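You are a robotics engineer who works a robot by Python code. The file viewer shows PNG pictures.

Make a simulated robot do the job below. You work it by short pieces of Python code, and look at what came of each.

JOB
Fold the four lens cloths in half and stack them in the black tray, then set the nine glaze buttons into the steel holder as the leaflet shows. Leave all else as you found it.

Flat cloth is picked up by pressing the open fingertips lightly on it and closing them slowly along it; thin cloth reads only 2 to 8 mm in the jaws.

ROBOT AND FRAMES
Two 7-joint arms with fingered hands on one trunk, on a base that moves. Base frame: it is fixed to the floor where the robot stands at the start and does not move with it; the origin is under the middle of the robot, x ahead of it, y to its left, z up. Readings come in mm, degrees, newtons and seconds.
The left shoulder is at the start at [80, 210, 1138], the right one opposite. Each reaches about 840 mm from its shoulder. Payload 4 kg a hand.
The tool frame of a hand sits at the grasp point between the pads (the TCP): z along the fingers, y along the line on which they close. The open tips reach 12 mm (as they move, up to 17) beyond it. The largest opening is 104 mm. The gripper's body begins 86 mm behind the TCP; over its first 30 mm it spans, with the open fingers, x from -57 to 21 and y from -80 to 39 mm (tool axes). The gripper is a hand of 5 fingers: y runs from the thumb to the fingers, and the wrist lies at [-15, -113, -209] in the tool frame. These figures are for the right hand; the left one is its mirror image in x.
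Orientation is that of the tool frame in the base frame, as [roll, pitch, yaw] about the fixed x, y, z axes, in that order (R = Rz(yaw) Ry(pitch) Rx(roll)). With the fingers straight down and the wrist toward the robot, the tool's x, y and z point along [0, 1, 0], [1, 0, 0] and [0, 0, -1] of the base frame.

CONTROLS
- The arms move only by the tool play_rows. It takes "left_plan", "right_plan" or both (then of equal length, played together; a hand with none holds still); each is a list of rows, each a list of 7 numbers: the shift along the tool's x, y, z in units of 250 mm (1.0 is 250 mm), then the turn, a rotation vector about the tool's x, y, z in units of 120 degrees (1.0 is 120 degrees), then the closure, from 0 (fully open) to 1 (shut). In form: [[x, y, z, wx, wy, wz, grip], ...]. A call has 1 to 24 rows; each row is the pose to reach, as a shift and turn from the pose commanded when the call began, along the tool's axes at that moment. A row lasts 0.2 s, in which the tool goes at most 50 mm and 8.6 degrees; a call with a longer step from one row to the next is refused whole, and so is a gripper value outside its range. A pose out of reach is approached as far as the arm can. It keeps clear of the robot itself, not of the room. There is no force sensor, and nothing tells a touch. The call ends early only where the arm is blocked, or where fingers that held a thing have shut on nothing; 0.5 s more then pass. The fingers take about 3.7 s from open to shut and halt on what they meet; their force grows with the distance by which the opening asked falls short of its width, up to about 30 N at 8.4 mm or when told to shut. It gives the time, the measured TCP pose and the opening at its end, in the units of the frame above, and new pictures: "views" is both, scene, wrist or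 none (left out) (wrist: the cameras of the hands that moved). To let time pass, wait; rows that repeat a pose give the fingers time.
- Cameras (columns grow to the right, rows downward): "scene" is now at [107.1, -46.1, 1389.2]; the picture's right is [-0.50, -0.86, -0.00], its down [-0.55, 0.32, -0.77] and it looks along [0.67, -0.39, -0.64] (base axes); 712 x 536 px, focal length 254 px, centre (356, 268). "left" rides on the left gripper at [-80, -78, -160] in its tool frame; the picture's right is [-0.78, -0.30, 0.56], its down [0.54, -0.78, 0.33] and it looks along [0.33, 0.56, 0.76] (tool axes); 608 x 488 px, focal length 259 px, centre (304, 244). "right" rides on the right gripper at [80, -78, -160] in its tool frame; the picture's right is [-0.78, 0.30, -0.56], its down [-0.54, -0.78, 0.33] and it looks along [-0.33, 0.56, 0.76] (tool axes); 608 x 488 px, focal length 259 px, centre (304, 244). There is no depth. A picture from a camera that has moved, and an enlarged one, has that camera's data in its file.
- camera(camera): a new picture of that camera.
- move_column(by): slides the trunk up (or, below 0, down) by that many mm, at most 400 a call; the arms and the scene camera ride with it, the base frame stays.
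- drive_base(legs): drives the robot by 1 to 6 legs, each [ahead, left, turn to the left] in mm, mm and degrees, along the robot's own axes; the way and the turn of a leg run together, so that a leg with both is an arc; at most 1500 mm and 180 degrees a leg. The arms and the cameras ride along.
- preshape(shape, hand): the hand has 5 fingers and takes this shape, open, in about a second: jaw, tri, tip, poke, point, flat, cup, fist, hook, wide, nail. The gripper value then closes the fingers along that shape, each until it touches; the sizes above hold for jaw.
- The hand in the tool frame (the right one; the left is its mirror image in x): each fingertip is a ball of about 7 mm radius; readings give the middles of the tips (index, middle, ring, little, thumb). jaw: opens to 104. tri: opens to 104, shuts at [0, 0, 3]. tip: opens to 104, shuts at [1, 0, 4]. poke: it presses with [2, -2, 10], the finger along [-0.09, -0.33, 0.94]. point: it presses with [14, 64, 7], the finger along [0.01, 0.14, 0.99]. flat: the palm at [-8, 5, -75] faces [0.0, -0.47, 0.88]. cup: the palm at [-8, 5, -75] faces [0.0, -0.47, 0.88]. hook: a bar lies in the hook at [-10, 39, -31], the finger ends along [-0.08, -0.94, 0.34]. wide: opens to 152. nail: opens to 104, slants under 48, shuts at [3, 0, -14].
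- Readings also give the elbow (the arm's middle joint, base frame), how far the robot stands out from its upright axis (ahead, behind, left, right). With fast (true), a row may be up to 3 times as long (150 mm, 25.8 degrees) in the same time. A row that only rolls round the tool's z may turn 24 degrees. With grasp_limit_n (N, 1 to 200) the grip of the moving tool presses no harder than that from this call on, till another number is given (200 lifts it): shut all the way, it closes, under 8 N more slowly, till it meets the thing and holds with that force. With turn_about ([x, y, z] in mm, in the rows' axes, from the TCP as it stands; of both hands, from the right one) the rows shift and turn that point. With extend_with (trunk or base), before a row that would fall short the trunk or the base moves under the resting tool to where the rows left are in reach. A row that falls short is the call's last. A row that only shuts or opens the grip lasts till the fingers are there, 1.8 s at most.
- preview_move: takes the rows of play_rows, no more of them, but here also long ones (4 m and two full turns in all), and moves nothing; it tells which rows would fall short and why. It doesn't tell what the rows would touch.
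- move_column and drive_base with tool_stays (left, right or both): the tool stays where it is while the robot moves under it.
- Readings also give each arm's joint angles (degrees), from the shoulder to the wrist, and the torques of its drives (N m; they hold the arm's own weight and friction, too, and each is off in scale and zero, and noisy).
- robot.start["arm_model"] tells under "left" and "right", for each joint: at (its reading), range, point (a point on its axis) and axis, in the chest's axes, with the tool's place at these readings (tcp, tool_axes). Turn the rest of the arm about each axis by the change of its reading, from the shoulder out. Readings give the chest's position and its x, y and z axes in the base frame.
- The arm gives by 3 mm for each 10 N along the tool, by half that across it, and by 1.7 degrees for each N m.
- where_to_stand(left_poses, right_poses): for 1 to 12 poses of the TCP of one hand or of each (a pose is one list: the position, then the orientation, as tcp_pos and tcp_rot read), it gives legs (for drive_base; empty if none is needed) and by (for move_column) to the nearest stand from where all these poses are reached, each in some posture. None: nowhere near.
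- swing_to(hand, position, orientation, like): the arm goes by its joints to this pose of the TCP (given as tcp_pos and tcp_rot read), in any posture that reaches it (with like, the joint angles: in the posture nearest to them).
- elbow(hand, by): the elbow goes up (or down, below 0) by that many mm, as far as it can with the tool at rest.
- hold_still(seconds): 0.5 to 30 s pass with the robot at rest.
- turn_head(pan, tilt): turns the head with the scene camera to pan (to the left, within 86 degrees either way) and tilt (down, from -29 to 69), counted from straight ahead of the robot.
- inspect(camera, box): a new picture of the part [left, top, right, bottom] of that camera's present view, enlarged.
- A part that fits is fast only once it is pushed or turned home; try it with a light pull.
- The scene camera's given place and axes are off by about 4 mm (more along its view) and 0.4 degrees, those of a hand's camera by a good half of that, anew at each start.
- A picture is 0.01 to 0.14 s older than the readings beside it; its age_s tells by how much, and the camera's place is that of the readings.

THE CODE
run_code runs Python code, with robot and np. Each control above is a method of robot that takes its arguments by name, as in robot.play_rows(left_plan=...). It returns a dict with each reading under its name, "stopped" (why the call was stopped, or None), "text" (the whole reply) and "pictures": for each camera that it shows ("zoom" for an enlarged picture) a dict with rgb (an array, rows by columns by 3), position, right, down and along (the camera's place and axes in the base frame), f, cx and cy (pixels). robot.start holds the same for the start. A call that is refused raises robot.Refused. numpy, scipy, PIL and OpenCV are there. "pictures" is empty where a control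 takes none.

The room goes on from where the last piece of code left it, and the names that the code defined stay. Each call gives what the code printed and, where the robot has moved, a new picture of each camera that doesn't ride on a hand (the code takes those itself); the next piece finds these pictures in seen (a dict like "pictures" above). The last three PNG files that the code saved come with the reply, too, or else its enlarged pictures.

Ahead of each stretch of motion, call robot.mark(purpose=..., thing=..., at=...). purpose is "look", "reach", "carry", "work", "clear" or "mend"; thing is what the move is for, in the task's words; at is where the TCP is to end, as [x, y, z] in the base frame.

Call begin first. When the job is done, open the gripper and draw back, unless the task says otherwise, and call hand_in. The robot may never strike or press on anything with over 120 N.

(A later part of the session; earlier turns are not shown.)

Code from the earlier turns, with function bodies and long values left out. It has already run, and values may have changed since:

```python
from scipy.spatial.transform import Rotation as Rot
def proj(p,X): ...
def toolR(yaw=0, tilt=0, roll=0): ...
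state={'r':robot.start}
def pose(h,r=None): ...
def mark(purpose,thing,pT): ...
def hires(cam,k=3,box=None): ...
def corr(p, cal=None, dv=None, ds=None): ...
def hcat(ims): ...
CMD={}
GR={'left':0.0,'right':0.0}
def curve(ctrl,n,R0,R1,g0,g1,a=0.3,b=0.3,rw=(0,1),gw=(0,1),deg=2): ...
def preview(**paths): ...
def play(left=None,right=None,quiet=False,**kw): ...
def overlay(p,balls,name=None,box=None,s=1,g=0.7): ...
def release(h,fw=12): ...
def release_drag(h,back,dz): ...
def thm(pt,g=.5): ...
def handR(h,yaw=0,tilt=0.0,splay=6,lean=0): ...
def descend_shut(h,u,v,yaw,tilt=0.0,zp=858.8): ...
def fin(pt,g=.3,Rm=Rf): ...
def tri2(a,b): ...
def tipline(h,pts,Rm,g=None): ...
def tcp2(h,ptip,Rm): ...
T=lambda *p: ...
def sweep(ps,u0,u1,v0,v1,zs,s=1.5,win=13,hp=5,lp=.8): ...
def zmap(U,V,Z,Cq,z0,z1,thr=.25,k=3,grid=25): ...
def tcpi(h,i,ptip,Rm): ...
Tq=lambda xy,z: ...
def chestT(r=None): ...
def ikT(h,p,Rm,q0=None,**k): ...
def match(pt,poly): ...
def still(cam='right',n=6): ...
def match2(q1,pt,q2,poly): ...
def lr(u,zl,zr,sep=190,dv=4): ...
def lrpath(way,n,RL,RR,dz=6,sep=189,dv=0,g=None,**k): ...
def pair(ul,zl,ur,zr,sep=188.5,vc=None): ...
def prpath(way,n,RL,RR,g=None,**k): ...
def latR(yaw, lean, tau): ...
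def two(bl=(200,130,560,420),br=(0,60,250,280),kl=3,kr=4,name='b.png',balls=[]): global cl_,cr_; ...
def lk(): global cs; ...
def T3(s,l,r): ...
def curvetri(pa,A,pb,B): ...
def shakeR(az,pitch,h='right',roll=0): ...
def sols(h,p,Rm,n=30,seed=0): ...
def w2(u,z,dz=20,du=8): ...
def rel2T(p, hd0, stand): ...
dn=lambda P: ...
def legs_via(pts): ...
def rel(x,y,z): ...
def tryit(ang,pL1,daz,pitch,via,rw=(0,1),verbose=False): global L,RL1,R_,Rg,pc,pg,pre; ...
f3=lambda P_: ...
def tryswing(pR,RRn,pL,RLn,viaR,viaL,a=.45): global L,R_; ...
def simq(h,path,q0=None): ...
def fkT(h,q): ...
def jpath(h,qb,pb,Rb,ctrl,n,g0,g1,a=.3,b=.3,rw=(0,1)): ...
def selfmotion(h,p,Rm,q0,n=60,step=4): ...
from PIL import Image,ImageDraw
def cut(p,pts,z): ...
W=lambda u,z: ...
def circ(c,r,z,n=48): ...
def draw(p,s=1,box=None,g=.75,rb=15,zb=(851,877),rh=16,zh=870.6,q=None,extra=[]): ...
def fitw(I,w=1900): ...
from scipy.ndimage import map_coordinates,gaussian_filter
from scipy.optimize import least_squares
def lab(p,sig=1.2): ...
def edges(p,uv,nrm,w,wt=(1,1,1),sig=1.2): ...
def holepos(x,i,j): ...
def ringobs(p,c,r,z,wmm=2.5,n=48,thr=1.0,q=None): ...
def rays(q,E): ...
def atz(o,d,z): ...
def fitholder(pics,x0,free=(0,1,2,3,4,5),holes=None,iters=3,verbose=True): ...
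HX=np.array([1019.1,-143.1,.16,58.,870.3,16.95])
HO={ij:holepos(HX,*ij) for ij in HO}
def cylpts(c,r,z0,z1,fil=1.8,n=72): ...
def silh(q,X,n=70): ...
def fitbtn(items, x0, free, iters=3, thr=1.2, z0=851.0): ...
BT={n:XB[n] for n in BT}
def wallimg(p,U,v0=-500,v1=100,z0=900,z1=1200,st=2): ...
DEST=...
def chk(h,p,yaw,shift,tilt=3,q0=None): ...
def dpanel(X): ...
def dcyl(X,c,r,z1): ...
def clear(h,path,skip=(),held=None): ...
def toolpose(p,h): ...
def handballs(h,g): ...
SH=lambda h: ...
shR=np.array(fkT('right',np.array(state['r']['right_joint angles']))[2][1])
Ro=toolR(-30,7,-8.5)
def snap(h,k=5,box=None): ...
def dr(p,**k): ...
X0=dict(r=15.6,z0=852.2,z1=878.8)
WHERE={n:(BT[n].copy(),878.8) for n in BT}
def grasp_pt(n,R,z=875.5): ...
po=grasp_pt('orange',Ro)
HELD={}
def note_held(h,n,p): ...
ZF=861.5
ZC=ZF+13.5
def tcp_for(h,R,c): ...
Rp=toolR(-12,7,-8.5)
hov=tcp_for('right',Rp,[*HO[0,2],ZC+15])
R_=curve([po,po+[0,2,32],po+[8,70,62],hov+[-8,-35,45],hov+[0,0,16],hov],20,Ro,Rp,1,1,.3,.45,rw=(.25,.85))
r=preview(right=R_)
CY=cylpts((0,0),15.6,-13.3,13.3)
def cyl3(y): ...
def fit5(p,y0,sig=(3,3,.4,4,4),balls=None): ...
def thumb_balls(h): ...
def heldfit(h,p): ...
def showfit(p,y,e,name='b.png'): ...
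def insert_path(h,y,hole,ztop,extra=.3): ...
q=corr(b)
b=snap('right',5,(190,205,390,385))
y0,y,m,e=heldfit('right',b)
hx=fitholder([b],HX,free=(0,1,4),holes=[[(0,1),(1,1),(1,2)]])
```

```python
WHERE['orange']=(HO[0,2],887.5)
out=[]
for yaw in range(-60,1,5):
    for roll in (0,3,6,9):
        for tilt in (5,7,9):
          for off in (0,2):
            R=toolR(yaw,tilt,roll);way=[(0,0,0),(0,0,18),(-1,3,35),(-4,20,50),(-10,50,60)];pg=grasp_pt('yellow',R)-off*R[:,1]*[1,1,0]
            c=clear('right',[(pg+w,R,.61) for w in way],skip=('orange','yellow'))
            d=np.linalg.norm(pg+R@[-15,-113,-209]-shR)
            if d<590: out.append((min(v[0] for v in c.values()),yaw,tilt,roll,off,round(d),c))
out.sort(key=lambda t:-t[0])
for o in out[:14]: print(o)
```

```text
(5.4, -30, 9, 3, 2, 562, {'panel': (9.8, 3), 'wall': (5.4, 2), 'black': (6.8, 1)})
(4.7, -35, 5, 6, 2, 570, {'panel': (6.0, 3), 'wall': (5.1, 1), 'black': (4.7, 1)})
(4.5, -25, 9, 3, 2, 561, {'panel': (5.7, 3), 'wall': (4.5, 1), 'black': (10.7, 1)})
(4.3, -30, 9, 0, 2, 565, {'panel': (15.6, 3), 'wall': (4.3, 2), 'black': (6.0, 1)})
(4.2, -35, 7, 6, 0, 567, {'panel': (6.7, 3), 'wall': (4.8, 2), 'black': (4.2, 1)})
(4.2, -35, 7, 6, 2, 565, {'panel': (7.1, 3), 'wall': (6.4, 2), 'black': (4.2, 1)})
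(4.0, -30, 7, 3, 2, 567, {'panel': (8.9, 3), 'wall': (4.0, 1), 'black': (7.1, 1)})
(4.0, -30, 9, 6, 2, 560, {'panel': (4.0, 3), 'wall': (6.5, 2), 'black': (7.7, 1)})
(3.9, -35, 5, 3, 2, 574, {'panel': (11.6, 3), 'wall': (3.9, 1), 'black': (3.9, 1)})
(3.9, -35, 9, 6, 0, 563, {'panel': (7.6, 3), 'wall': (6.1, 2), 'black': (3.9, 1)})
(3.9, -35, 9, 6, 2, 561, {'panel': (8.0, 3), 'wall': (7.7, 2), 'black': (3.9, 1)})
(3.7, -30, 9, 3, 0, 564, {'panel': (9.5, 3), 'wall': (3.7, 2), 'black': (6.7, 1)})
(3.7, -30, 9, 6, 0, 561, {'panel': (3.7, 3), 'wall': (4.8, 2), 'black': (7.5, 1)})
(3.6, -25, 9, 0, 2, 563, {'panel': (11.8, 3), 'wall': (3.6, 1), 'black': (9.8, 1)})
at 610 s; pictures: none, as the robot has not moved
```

```python
Ry_=toolR(-32,8.5,3);py=grasp_pt('yellow',Ry_,876.3)-1.2*Ry_[:,1]*[1,1,0]
p0,R0=CMD['right']
rel_=[(p0,R0,.635)]
R_=curve([p0,p0+[-1,0,30],p0+[-8,-70,52],py+[-12,70,58],py+[-2,6,33]],18,R0,Ry_,.635,.61,.3,.45,rw=(.2,.85))
print(clear('right',rel_+R_));r=preview(right=rel_+R_)
if 'every row' in r['text']:
    mark('clear','orange glaze button',p0+[0,0,30]);play(right=rel_,quiet=True)
    mark('reach','yellow glaze button',py);play(right=R_)
    b=snap('right',4,(170,215,400,435));s_=hires('scene',6,(235,265,380,365));dr(b).save('b.png');dr(s_).save('a.png')
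```

```text
{'panel': (13.5, 19), 'wall': (6.8, 19), 'yellow': (22.5, 19), 'black': (18.9, 18), 'orange': (2.6, 2)}
{'right': array([18.1,  2.2])} every row is in reach
right fingertips at the last pose, as now bent (base frame): [[871.0, -800.0, 908.0], [855.0, -811.0, 908.0], [821.0, -796.0, 972.0], [810.0, -801.0, 976.0], [840.0, -774.0, 903.0]]
t 615.9 stopped None base [334.65 -67.44   2.6 ] chest z 1240.1
left [830.7  327.99 935.7 ] rot [ 0.26 -3.89  4.69] gap 45.6 elbow [549.33 126.04 977.  ] q [-4.0, 31.7, 45.5, 98.0, 3.5, -88.5, -40.2]
    tips [[-8.7, 29.8, 3.5], [7.5, 30.3, 4.2], [24.6, -7.2, -55.0], [35.6, -7.3, -61.8], [0.4, -30.8, 2.6]] tq [0.34, 12.76, -1.85, 7.27, 0.76, 0.75, 0.07]
right [1083.42 -419.32  908.7 ] rot [  0.54  -8.89 -31.65] gap 39.8 elbow [ 648.28 -409.31 1095.  ] q [29.5, 63.2, -56.6, 40.3, 17.9, -52.4, 49.1]
    tips [[9.0, 27.5, 4.3], [-8.9, 26.5, 4.2], [-25.0, -6.3, -54.9], [-36.3, -8.9, -62.0], [0.1, -27.8, 3.6]] tq [0.03, 14.06, 1.43, 4.3, -0.43, 0.54, -0.08]
right err [-0.04 -0.05 -0.6 ] [0.05 0.22 0.07]
at 616 s; pictures: scene, b.png, a.png
```

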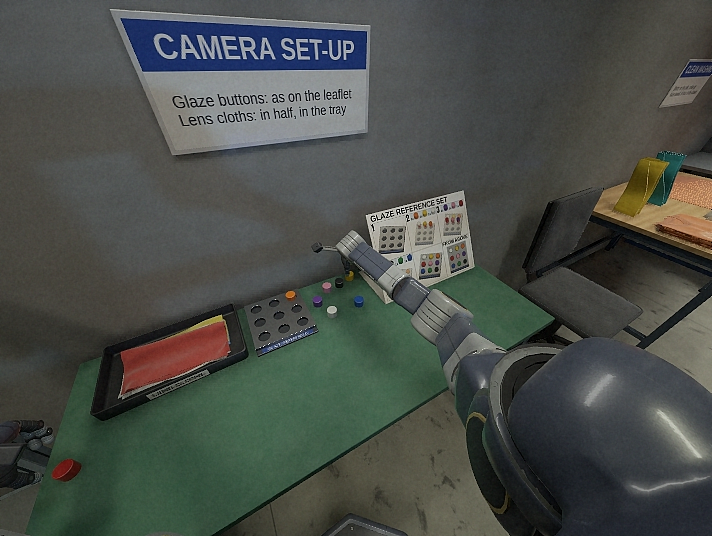

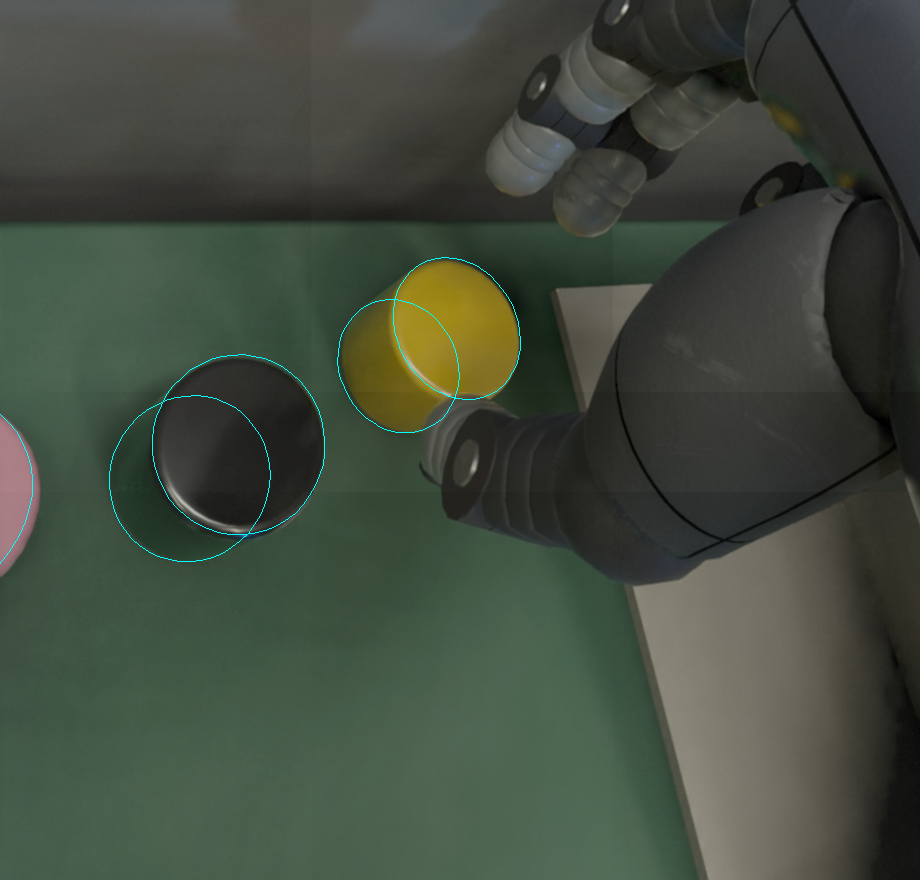

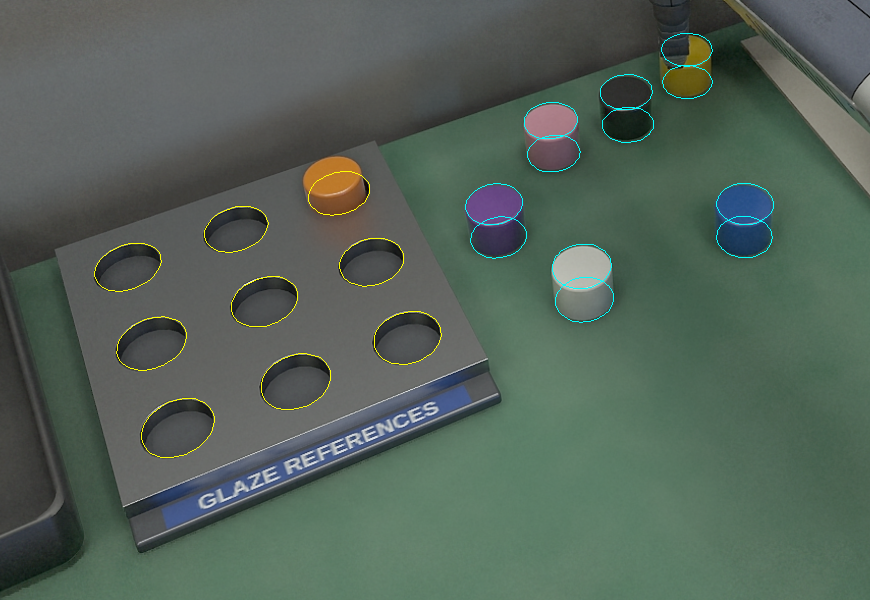

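```python
def grip(h,n,pg,Rm,g,rows=6):
    p=CMD[h][0];path=curve([p,pg+[0,0,.6*(p[2]-pg[2])],pg],rows,CMD[h][1],Rm,GR[h],g,.3,.5)
    print('descent',clear(h,path,skip=(n,)),clear(h,path).get(n))
    mark('reach',n+' glaze button',pg);r=play(**{h:path+[(pg,Rm,1)]},grasp_limit_n=12,quiet=True)
    gap=r[h+'_finger_gap'];print('gap',gap,r[h+'_fingertips'],'err',pose(h)[0]-pg)
    p=snap(h);note_held(h,n,p);dr(p).save('a.png')
    ok=21<gap<33 and not r['stopped']
    if ok: WHERE.pop(n);BT.pop(n)
    return ok
def free_holes(ij):
    used={DEST[n] for n in WHERE if n not in BT}
    return [k for k in HO if k not in used and k!=ij]
def hover_fit(h,ij,holes):
    p=hires(h,5,(190,205,390,385) if h=='right' else (218,205,418,385));y0,y,m,e=heldfit(h,p);print('held',y0,y,m)
    hx=fitholder([p],HX,free=(0,1,4),holes=[holes]);print('hole',holepos(hx,*ij));showfit(p,y,e);return p,y,hx
if grip('right','yellow',py,Ry_,.61):
    Rp=toolR(-15,8.5,3);hov=tcp_for('right',Rp,[*HO[0,1],ZC+14.5])
    R_=curve([py,py+[-1,2,36],py+[-14,70,66],hov+[-10,-50,48],hov+[0,0,22],hov],22,Ry_,Rp,1,1,.3,.45,rw=(.25,.85))
    print(clear('right',R_,held=HELD['right']['c']));r=preview(right=R_)
    if 'every row' in r['text']:
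        mark('carry','yellow glaze button',hov-[0,0,15]);play(right=R_,quiet=True)
        b,y,hx=hover_fit('right',(0,1),[(0,0),(1,0),(1,1)])
```

```text
descent {'panel': (13.3, 2), 'wall': (4.8, 6), 'black': (5.5, 6)} (4.1, 6)
gap 22.1 [[8.8, 18.9, 4.7], [-9.0, 18.9, 3.5], [-25.2, -6.9, -61.2], [-36.3, -8.1, -67.3], [-0.1, -20.4, 2.7]] err [ 0.45 -0.06 -0.3 ]
yellow moved by [-1.04  0.23] fit 0.2 in tool [-0.9  -0.74 10.47]
{'panel': (15.1, 2), 'wall': (7.8, 1), 'black': (7.7, 1), 'orange': (21.9, 18)}
{'right': array([20.2,  1.5])} every row is in reach
right fingertips at the last pose, as now bent (base frame): [[969.0, -535.0, 898.0], [958.0, -549.0, 898.0], [918.0, -543.0, 958.0], [910.0, -551.0, 963.0], [931.0, -518.0, 894.0]]
held [1076.69 -142.98  888.9     0.1    -0.03] [1076.27 -142.76  888.85   -0.95   -3.28] 0.09
[1018.91, -143.85, 0.16, 58.0, 869.53, 16.95] n 84 med 0.11
hole [1076.91 -143.69]
at 624 s; pictures: scene, a.png, b.png
```

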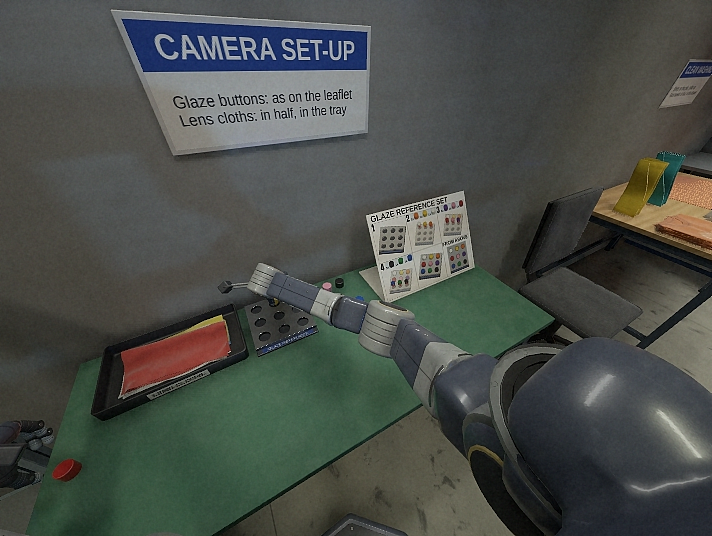

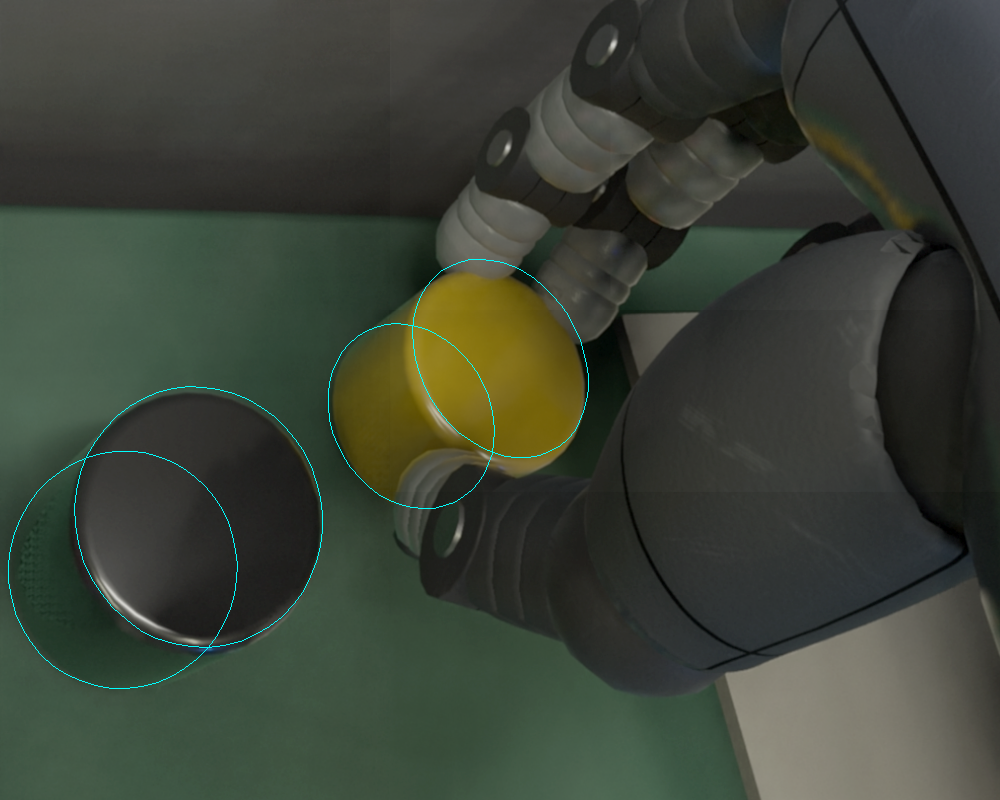

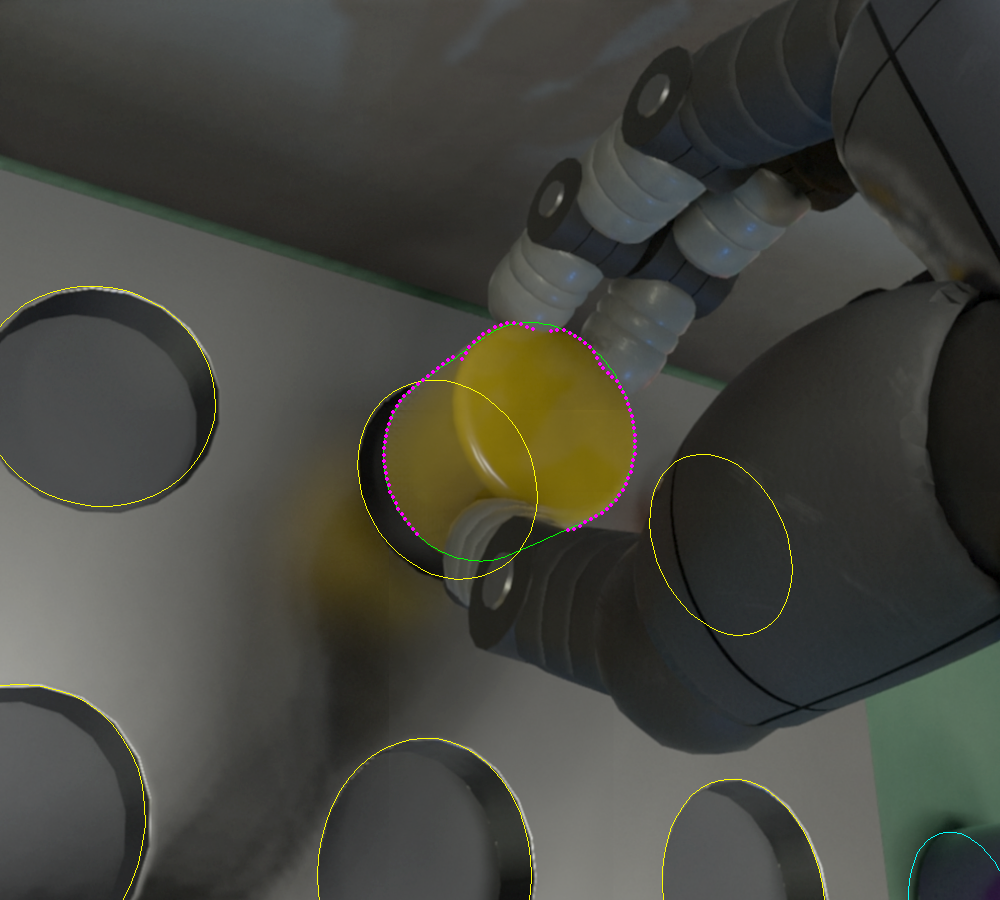

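```python
def seat(h,n,y,hx,extra=.5):
    ij=DEST[n];path=insert_path(h,y,holepos(hx,*ij),hx[4],extra);pos0,Rm0=pose(h);top0=Rm0.T@(cyl3(y).mean(0)+Rot.from_rotvec(np.radians([y[3],y[4],0])).as_matrix()[:,2]*13.3-pos0)
    mark('carry',n+' glaze button',path[-1][0]);r=play(**{h:path},quiet=True)
    p=hires(h,5,(190,205,390,385) if h=='right' else (218,205,418,385));pos,Rm=pose(h)
    dy=np.r_[pos-pos0,0,0];y1,m,e=fit5(p,y+dy,sig=(3,3,.6,1.5,1.5),balls=thumb_balls(h));showfit(p,y1,e,'c.png')
    print('err',pos-CMD[h][0],'shift in grip',y1-y-dy,'bottom below holder top',hx[4]-(y1[2]-13.3),'gap',r[h+'_finger_gap'])
    ok=(not r['stopped']) and (pos-CMD[h][0])[2]<1.5 and np.linalg.norm((y1-y-dy)[:3])<2.2
    if ok: WHERE[n]=(HO[ij],887.5)
    return ok
def next_pick(h,n_old,n,Rn,pg,g=.58,via=None,rows=16,up=33,gopen=.63):
    p0,R0=CMD[h];rel_=[(p0,R0,gopen)];hv=pg+[0,0,up];d=(hv-p0)*[1,1,0]
    via=via or [p0+[0,0,30],p0+d*.25+[0,0,50],hv-d*.2+[0,0,24]]
    path=curve([p0]+via+[hv],rows,R0,Rn,gopen,g,.3,.45,rw=(.2,.85),gw=(.3,.8))
    print(clear(h,rel_+path));r=preview(**{h:rel_+path})
    if 'every row' not in r['text']: return
    mark('clear',n_old+' glaze button',p0+[0,0,30]);play(**{h:rel_},quiet=True)
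    mark('reach',n+' glaze button',pg);play(**{h:path},quiet=True)
    p=snap(h,4,(170,215,400,435) if h=='right' else (208,215,438,435));s=hires('scene',6,(235,265,380,365));dr(p).save('b.png');dr(s).save('a.png')
    x,m,k=fitbtn([(p,n)],{**BT,**X0},[n]);print(n,x[n],x[n]-BT[n],m);return x[n]
Rw=toolR(-5,6.5,0);pw=grasp_pt('white',Rw,876.5)
if seat('right','yellow',y,hx): xn=next_pick('right','yellow','white',Rw,pw)
```

```text
correction [  0.1   -0.78 -15.52]
err [ 0.3  -0.15 -0.47] shift in grip [-0.44  0.59  0.74 -0.21  0.86] bottom below holder top 8.633813553877872 gap 23.7
{'wall': (10.6, 1), 'white': (20.6, 17), 'yellow': (3.9, 1)}
{'right': array([18.6,  1.2])} every row is in reach
right fingertips at the last pose, as now bent (base frame): [[799.0, -629.0, 907.0], [790.0, -645.0, 908.0], [756.0, -646.0, 973.0], [749.0, -656.0, 979.0], [760.0, -620.0, 904.0]]
white [ 956.06 -297.51] [-0.33 -0.6 ] 0.12
at 630 s; pictures: scene, c.png, b.png, a.png
```

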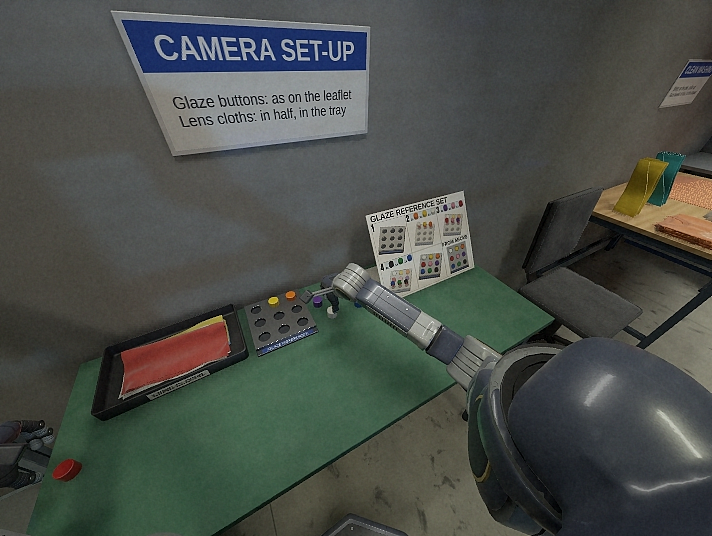

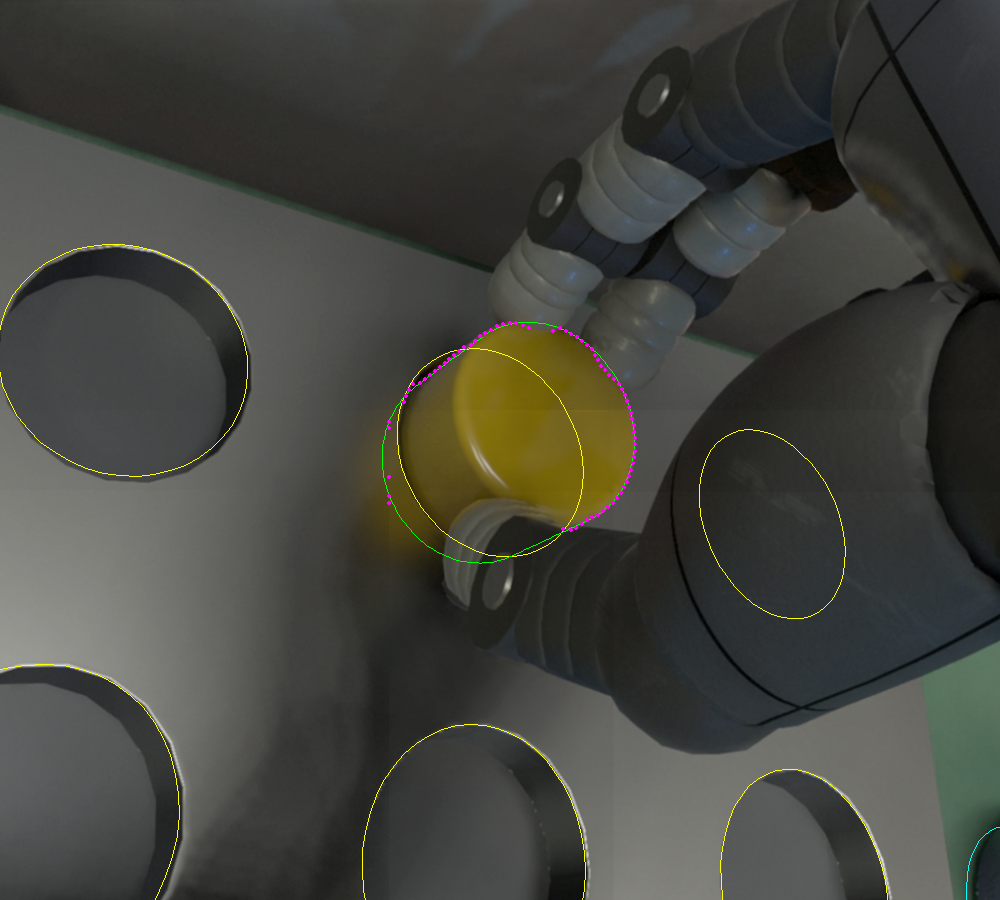

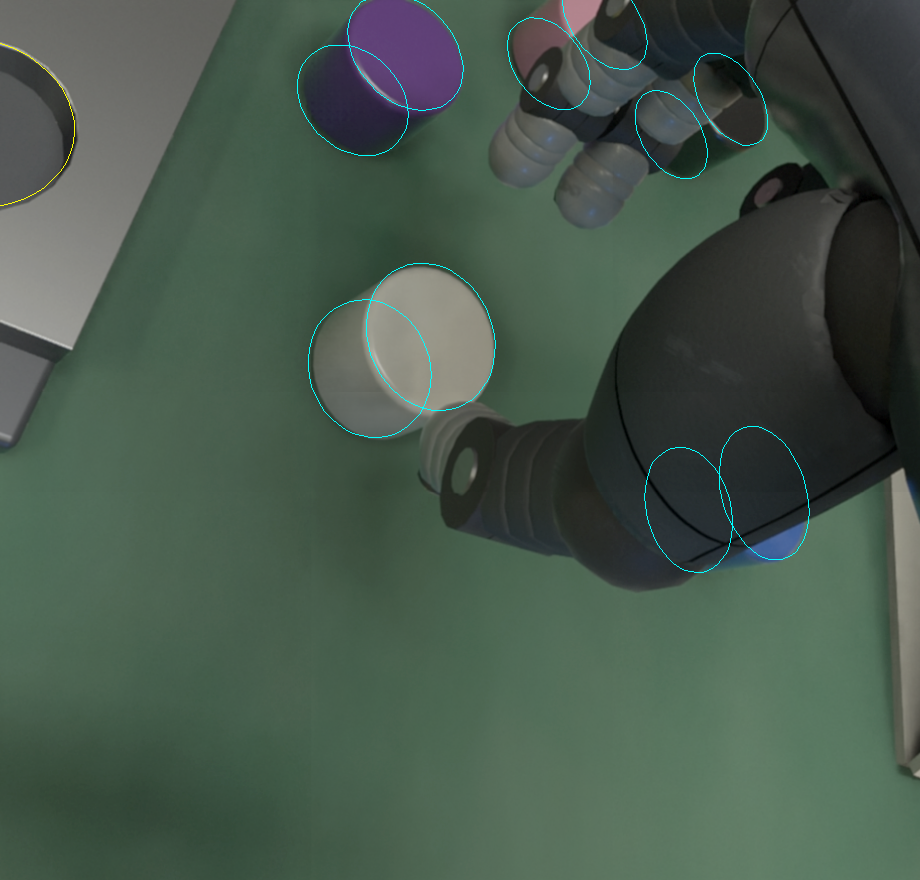

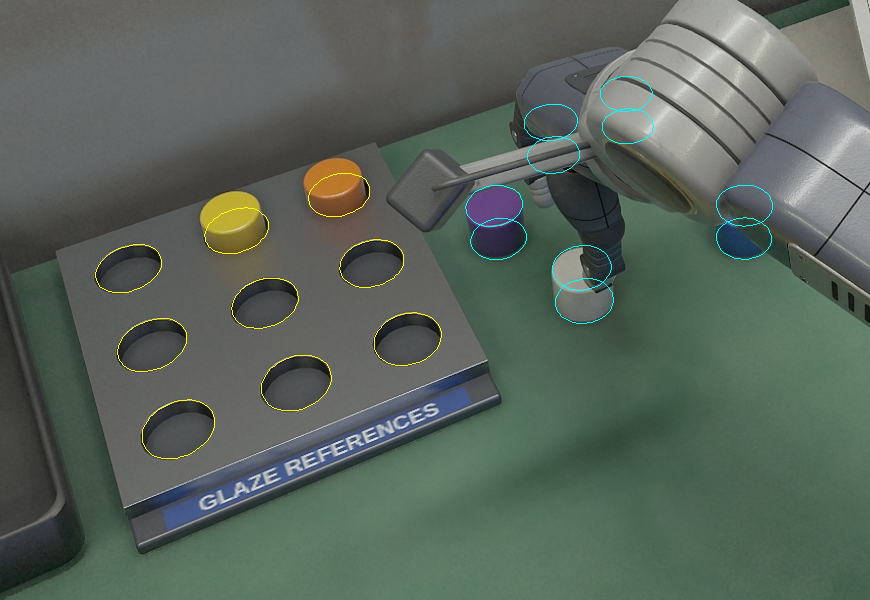

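```python
def carry(h,n,Rp,holes,rows=18,via=None,up=14):
    p0,R0=CMD[h];ij=DEST[n];hov=tcp_for(h,Rp,[*HO[ij],ZC+up]);d=(hov-p0)*[1,1,0]
    via=via or [p0+[0,0,36],p0+d*.25+[0,0,64],hov-d*.2+[0,0,44],hov+[0,0,20]]
    path=curve([p0]+via+[hov],rows,R0,Rp,1,1,.3,.45,rw=(.2,.85))
    print(clear(h,path,held=HELD[h]['c']));r=preview(**{h:path})
    if 'every row' not in r['text']: return None,None,None
    mark('carry',n+' glaze button',hov-[0,0,up]);play(**{h:path},quiet=True)
    return hover_fit(h,ij,holes)
BT['white']=xn;pw=grasp_pt('white',Rw,876.5)
if grip('right','white',pw,Rw,.58):
    b,y,hx=carry('right','white',toolR(-14,6.5,0),[(1,0),(1,1)],rows=20)
```

```text
descent {'purple': (14.9, 6)} (6.4, 5)
gap 25.8 [[8.0, 20.5, 2.2], [-9.0, 18.4, 4.3], [-24.9, -7.2, -59.8], [-35.7, -6.9, -66.9], [-0.7, -19.5, 3.2]] err [-0.06 -0.43 -0.2 ]
white moved by [0.56 0.02] fit 0.19 in tool [ 0.51  0.21 10.9 ]
{'wall': (12.2, 20), 'purple': (21.3, 1), 'yellow': (21.6, 16)}
{'right': array([19.5,  0.8])} every row is in reach
right fingertips at the last pose, as now bent (base frame): [[989.0, -482.0, 899.0], [978.0, -495.0, 898.0], [942.0, -489.0, 958.0], [935.0, -497.0, 965.0], [952.0, -465.0, 894.0]]
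held [1076.81  -84.5   888.8    -0.17    0.14] [1076.8   -85.03  888.75   -0.54   -2.73] 0.09
[1019.01, -143.28, 0.16, 58.0, 870.12, 16.95] n 54 med 0.06
hole [1076.84  -85.11]
at 638 s; pictures: scene, a.png, b.png
```

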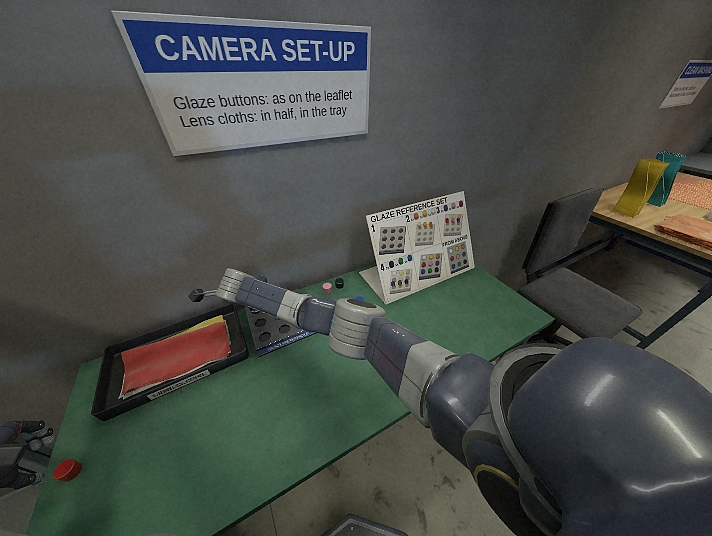

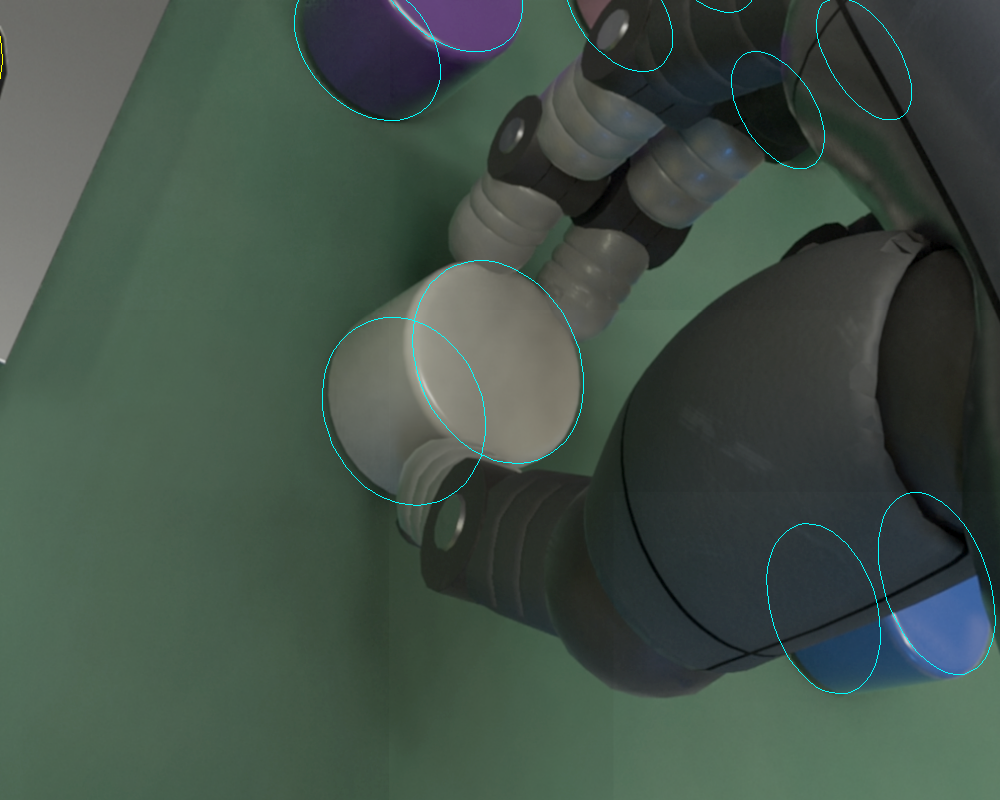

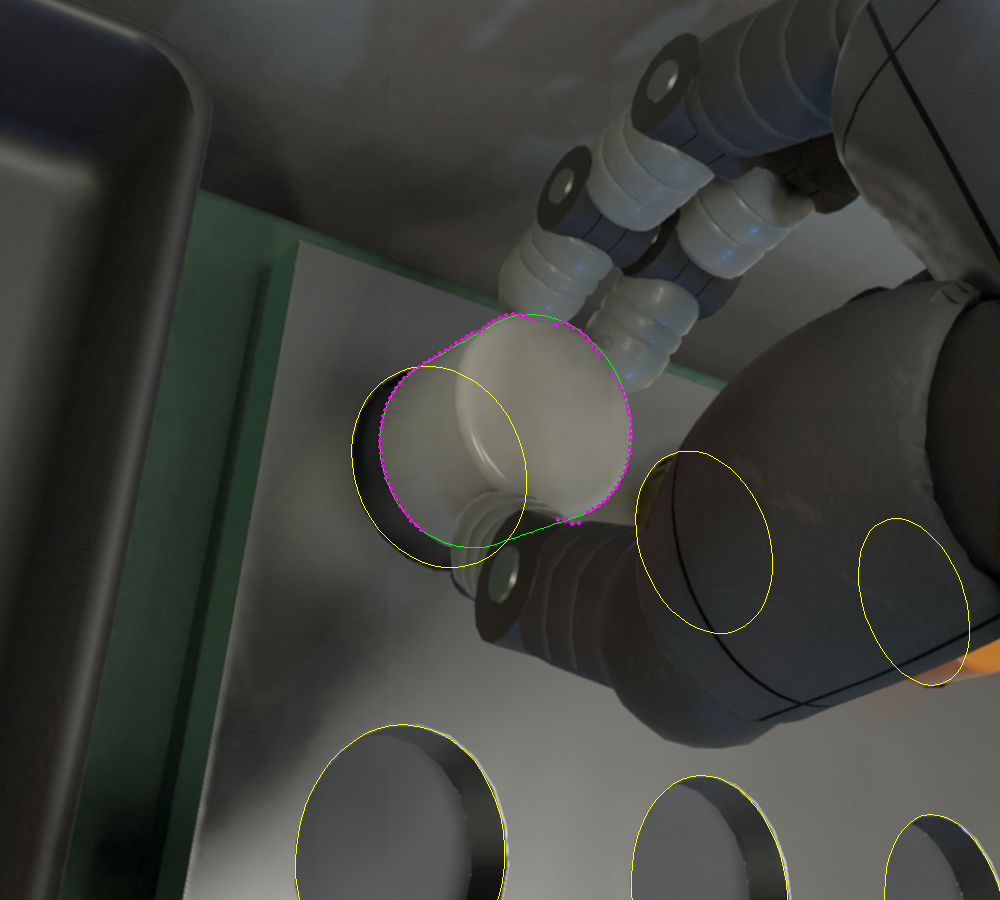

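```python
tq0=np.array(state['r']['right_joint torques'])
ok=seat('right','white',y,hx,extra=3.5);print(ok,np.array(state['r']['right_joint torques'])-tq0)
pa=hires('right',5,(190,205,390,385));p_seat,Rm=CMD['right'];za=pose('right')[0]
mark('work','white glaze button: light pull',p_seat+[0,0,5.5])
play(right=[(p_seat+[0,0,3],Rm,1),(p_seat+[0,0,5.5],Rm,1)],quiet=True)
pb=hires('right',5,(190,205,390,385));print('rise',pose('right')[0]-za,np.array(state['r']['right_joint torques'])-tq0)
bx=(330,280,680,600);hcat([overlay(p,[],box=bx,s=1.8) for p in (b,pa,pb)]).save('a.png')
```

```text
correction [ -0.4    0.   -17.84]
err [0.35 0.82 1.63] shift in grip [-0.27 -0.32 -0.04 -0.63  0.14] bottom below holder top 10.699505197826738 gap 25.6
False [-0.7  -1.81  0.23 -1.6   0.35 -0.09 -0.14]
rise [-0.15 -0.17  2.9 ] [-0.75  0.77  0.33 -0.23  0.04 -0.06 -0.09]
at 640 s; pictures: scene, c.png, a.png
```

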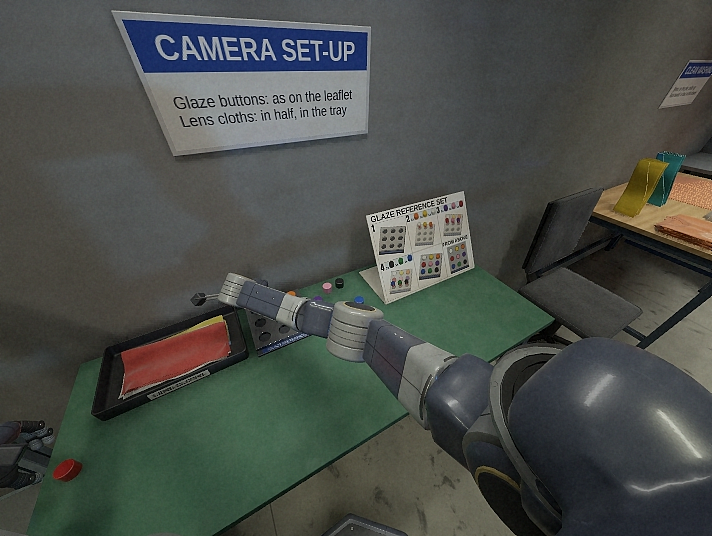

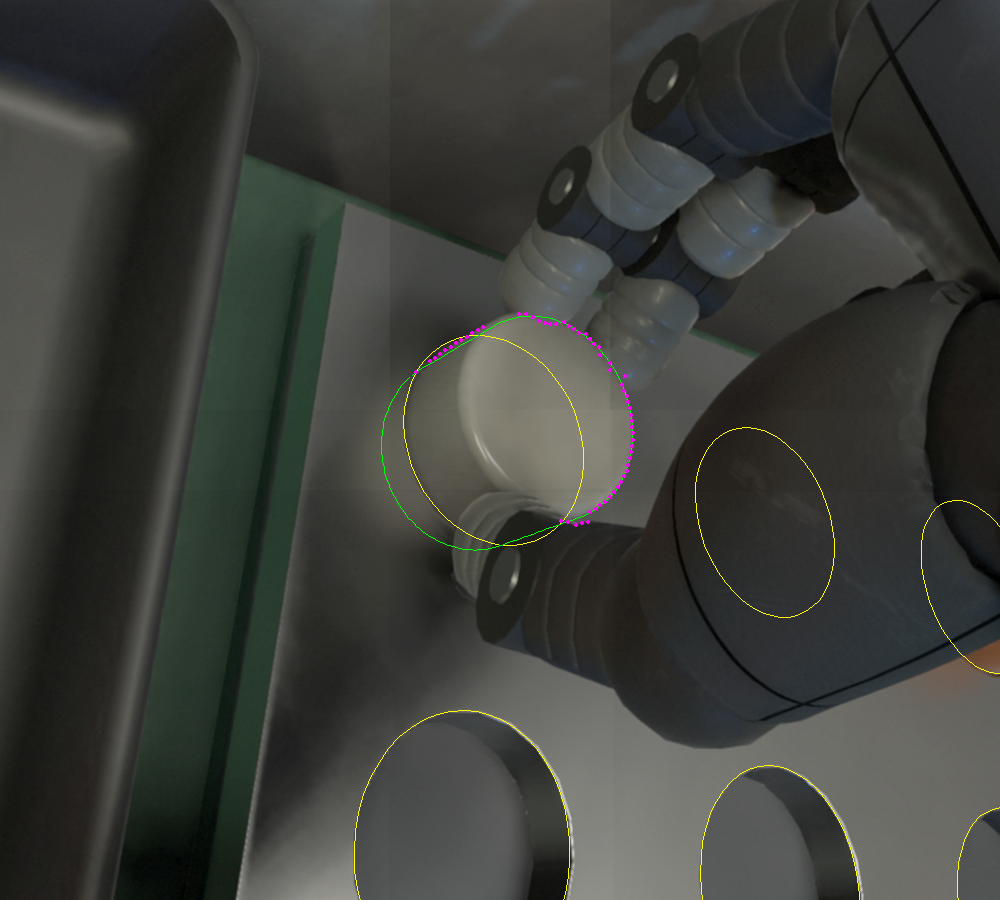

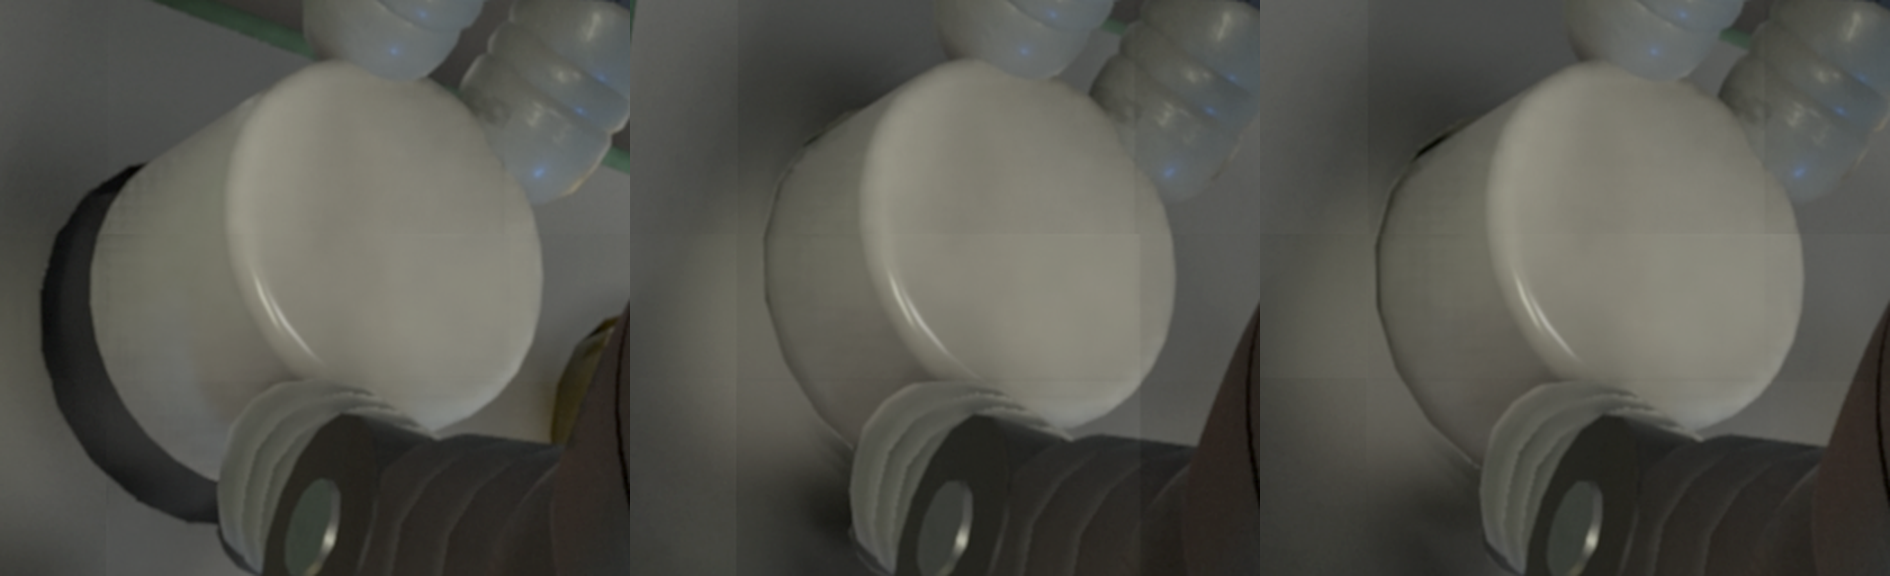

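```python
p,Rm=CMD['right'];mark('carry','white glaze button',p-[0,0,3])
play(right=[(p-[0,.5,1.6],Rm,1),(p-[0,.6,3],Rm,1)],quiet=True);WHERE['white']=(HO[0,0],887.5)
Rq=toolR(-3,4,0);pq=grasp_pt('purple',Rq,876)
xn=next_pick('right','white','purple',Rq,pq,rows=15)
```

```text
{'wall': (9.9, 1), 'purple': (21.3, 16), 'yellow': (24.1, 2), 'white': (3.3, 1)}
{'right': array([19.8,  1.4])} every row is in reach
right fingertips at the last pose, as now bent (base frame): [[868.0, -631.0, 907.0], [860.0, -647.0, 906.0], [828.0, -649.0, 973.0], [821.0, -659.0, 978.0], [828.0, -623.0, 904.0]]
purple [1020.34 -273.2 ] [ 0.03 -0.55] 0.09
at 646 s; pictures: scene, b.png, a.png
```

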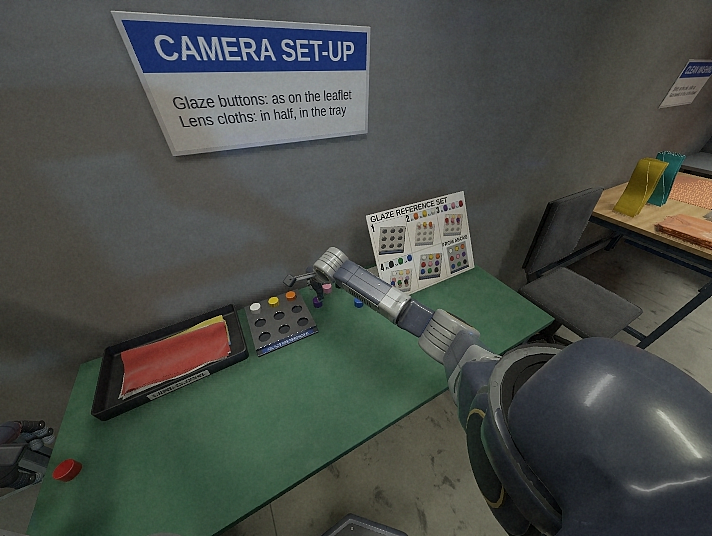

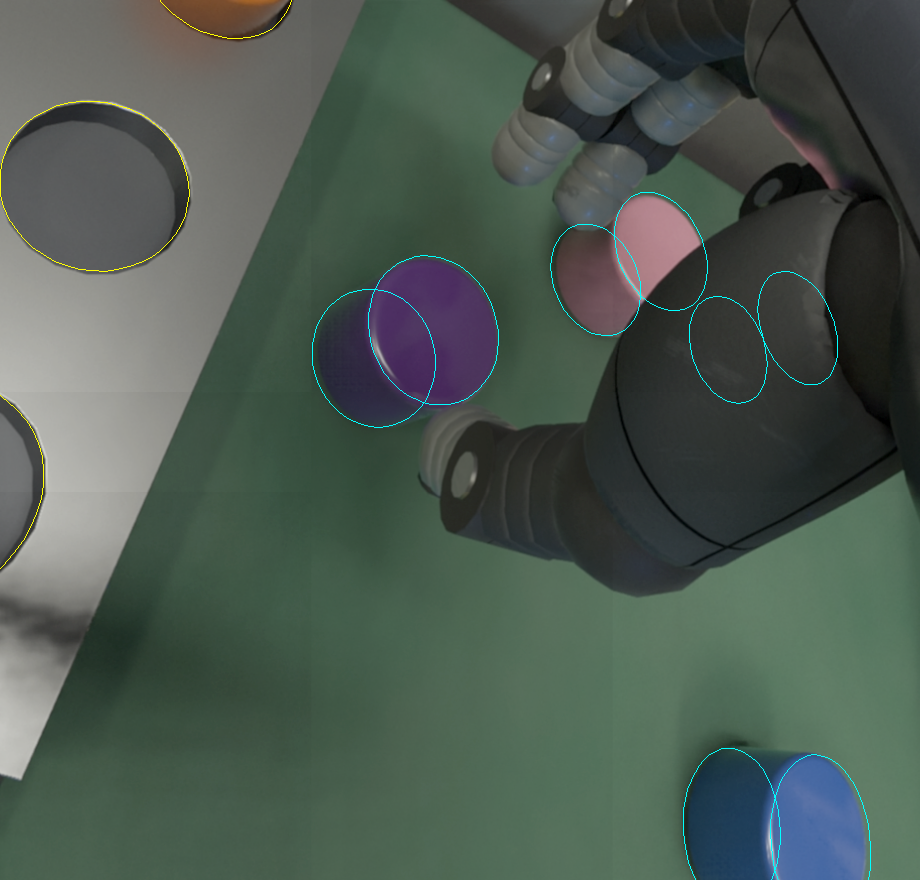

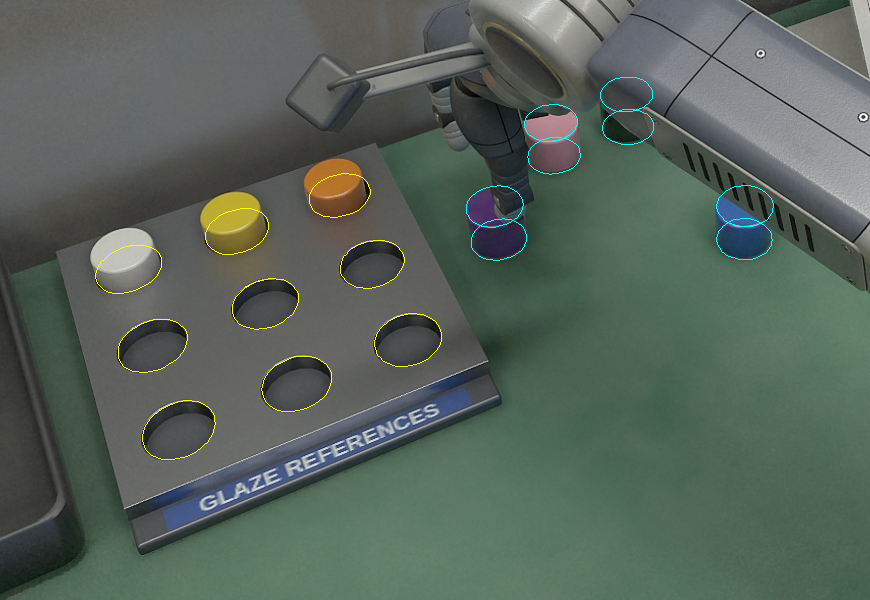

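```python
BT['purple']=xn;pq=grasp_pt('purple',Rq,876)
if grip('right','purple',pq,Rq,.58):
    hv=tcp_for('right',Rq,[*HO[1,2],ZC+14])
    b,y,hx=carry('right','purple',Rq,[(1,1),(2,1),(2,2)],rows=11,via=[pq+[0,0,42],hv+[0,-6,22]])
```

```text
descent {'pink': (22.0, 6)} (6.8, 5)
gap 22.6 [[8.9, 18.2, 4.3], [-9.5, 16.9, 5.4], [-25.0, -6.2, -59.9], [-35.9, -7.0, -65.6], [0.0, -22.3, 3.6]] err [-0.48 -0.52 -0.3 ]
purple moved by [-2.08  0.53] fit 0.14 in tool [ 0.97 -1.61 10.11]
{'orange': (14.0, 11)}
{'right': array([13.,  0.])} every row is in reach
right fingertips at the last pose, as now bent (base frame): [[894.0, -564.0, 896.0], [885.0, -580.0, 895.0], [853.0, -583.0, 958.0], [848.0, -593.0, 964.0], [854.0, -556.0, 894.0]]
held [1019.1  -200.66  888.8     0.     -0.  ] [1018.85 -200.41  888.8    -1.8    -3.77] 0.1
[1019.07, -143.45, 0.16, 58.0, 869.66, 16.95] n 90 med 0.17
hole [1019.23 -201.45]
at 651 s; pictures: scene, a.png, b.png
```

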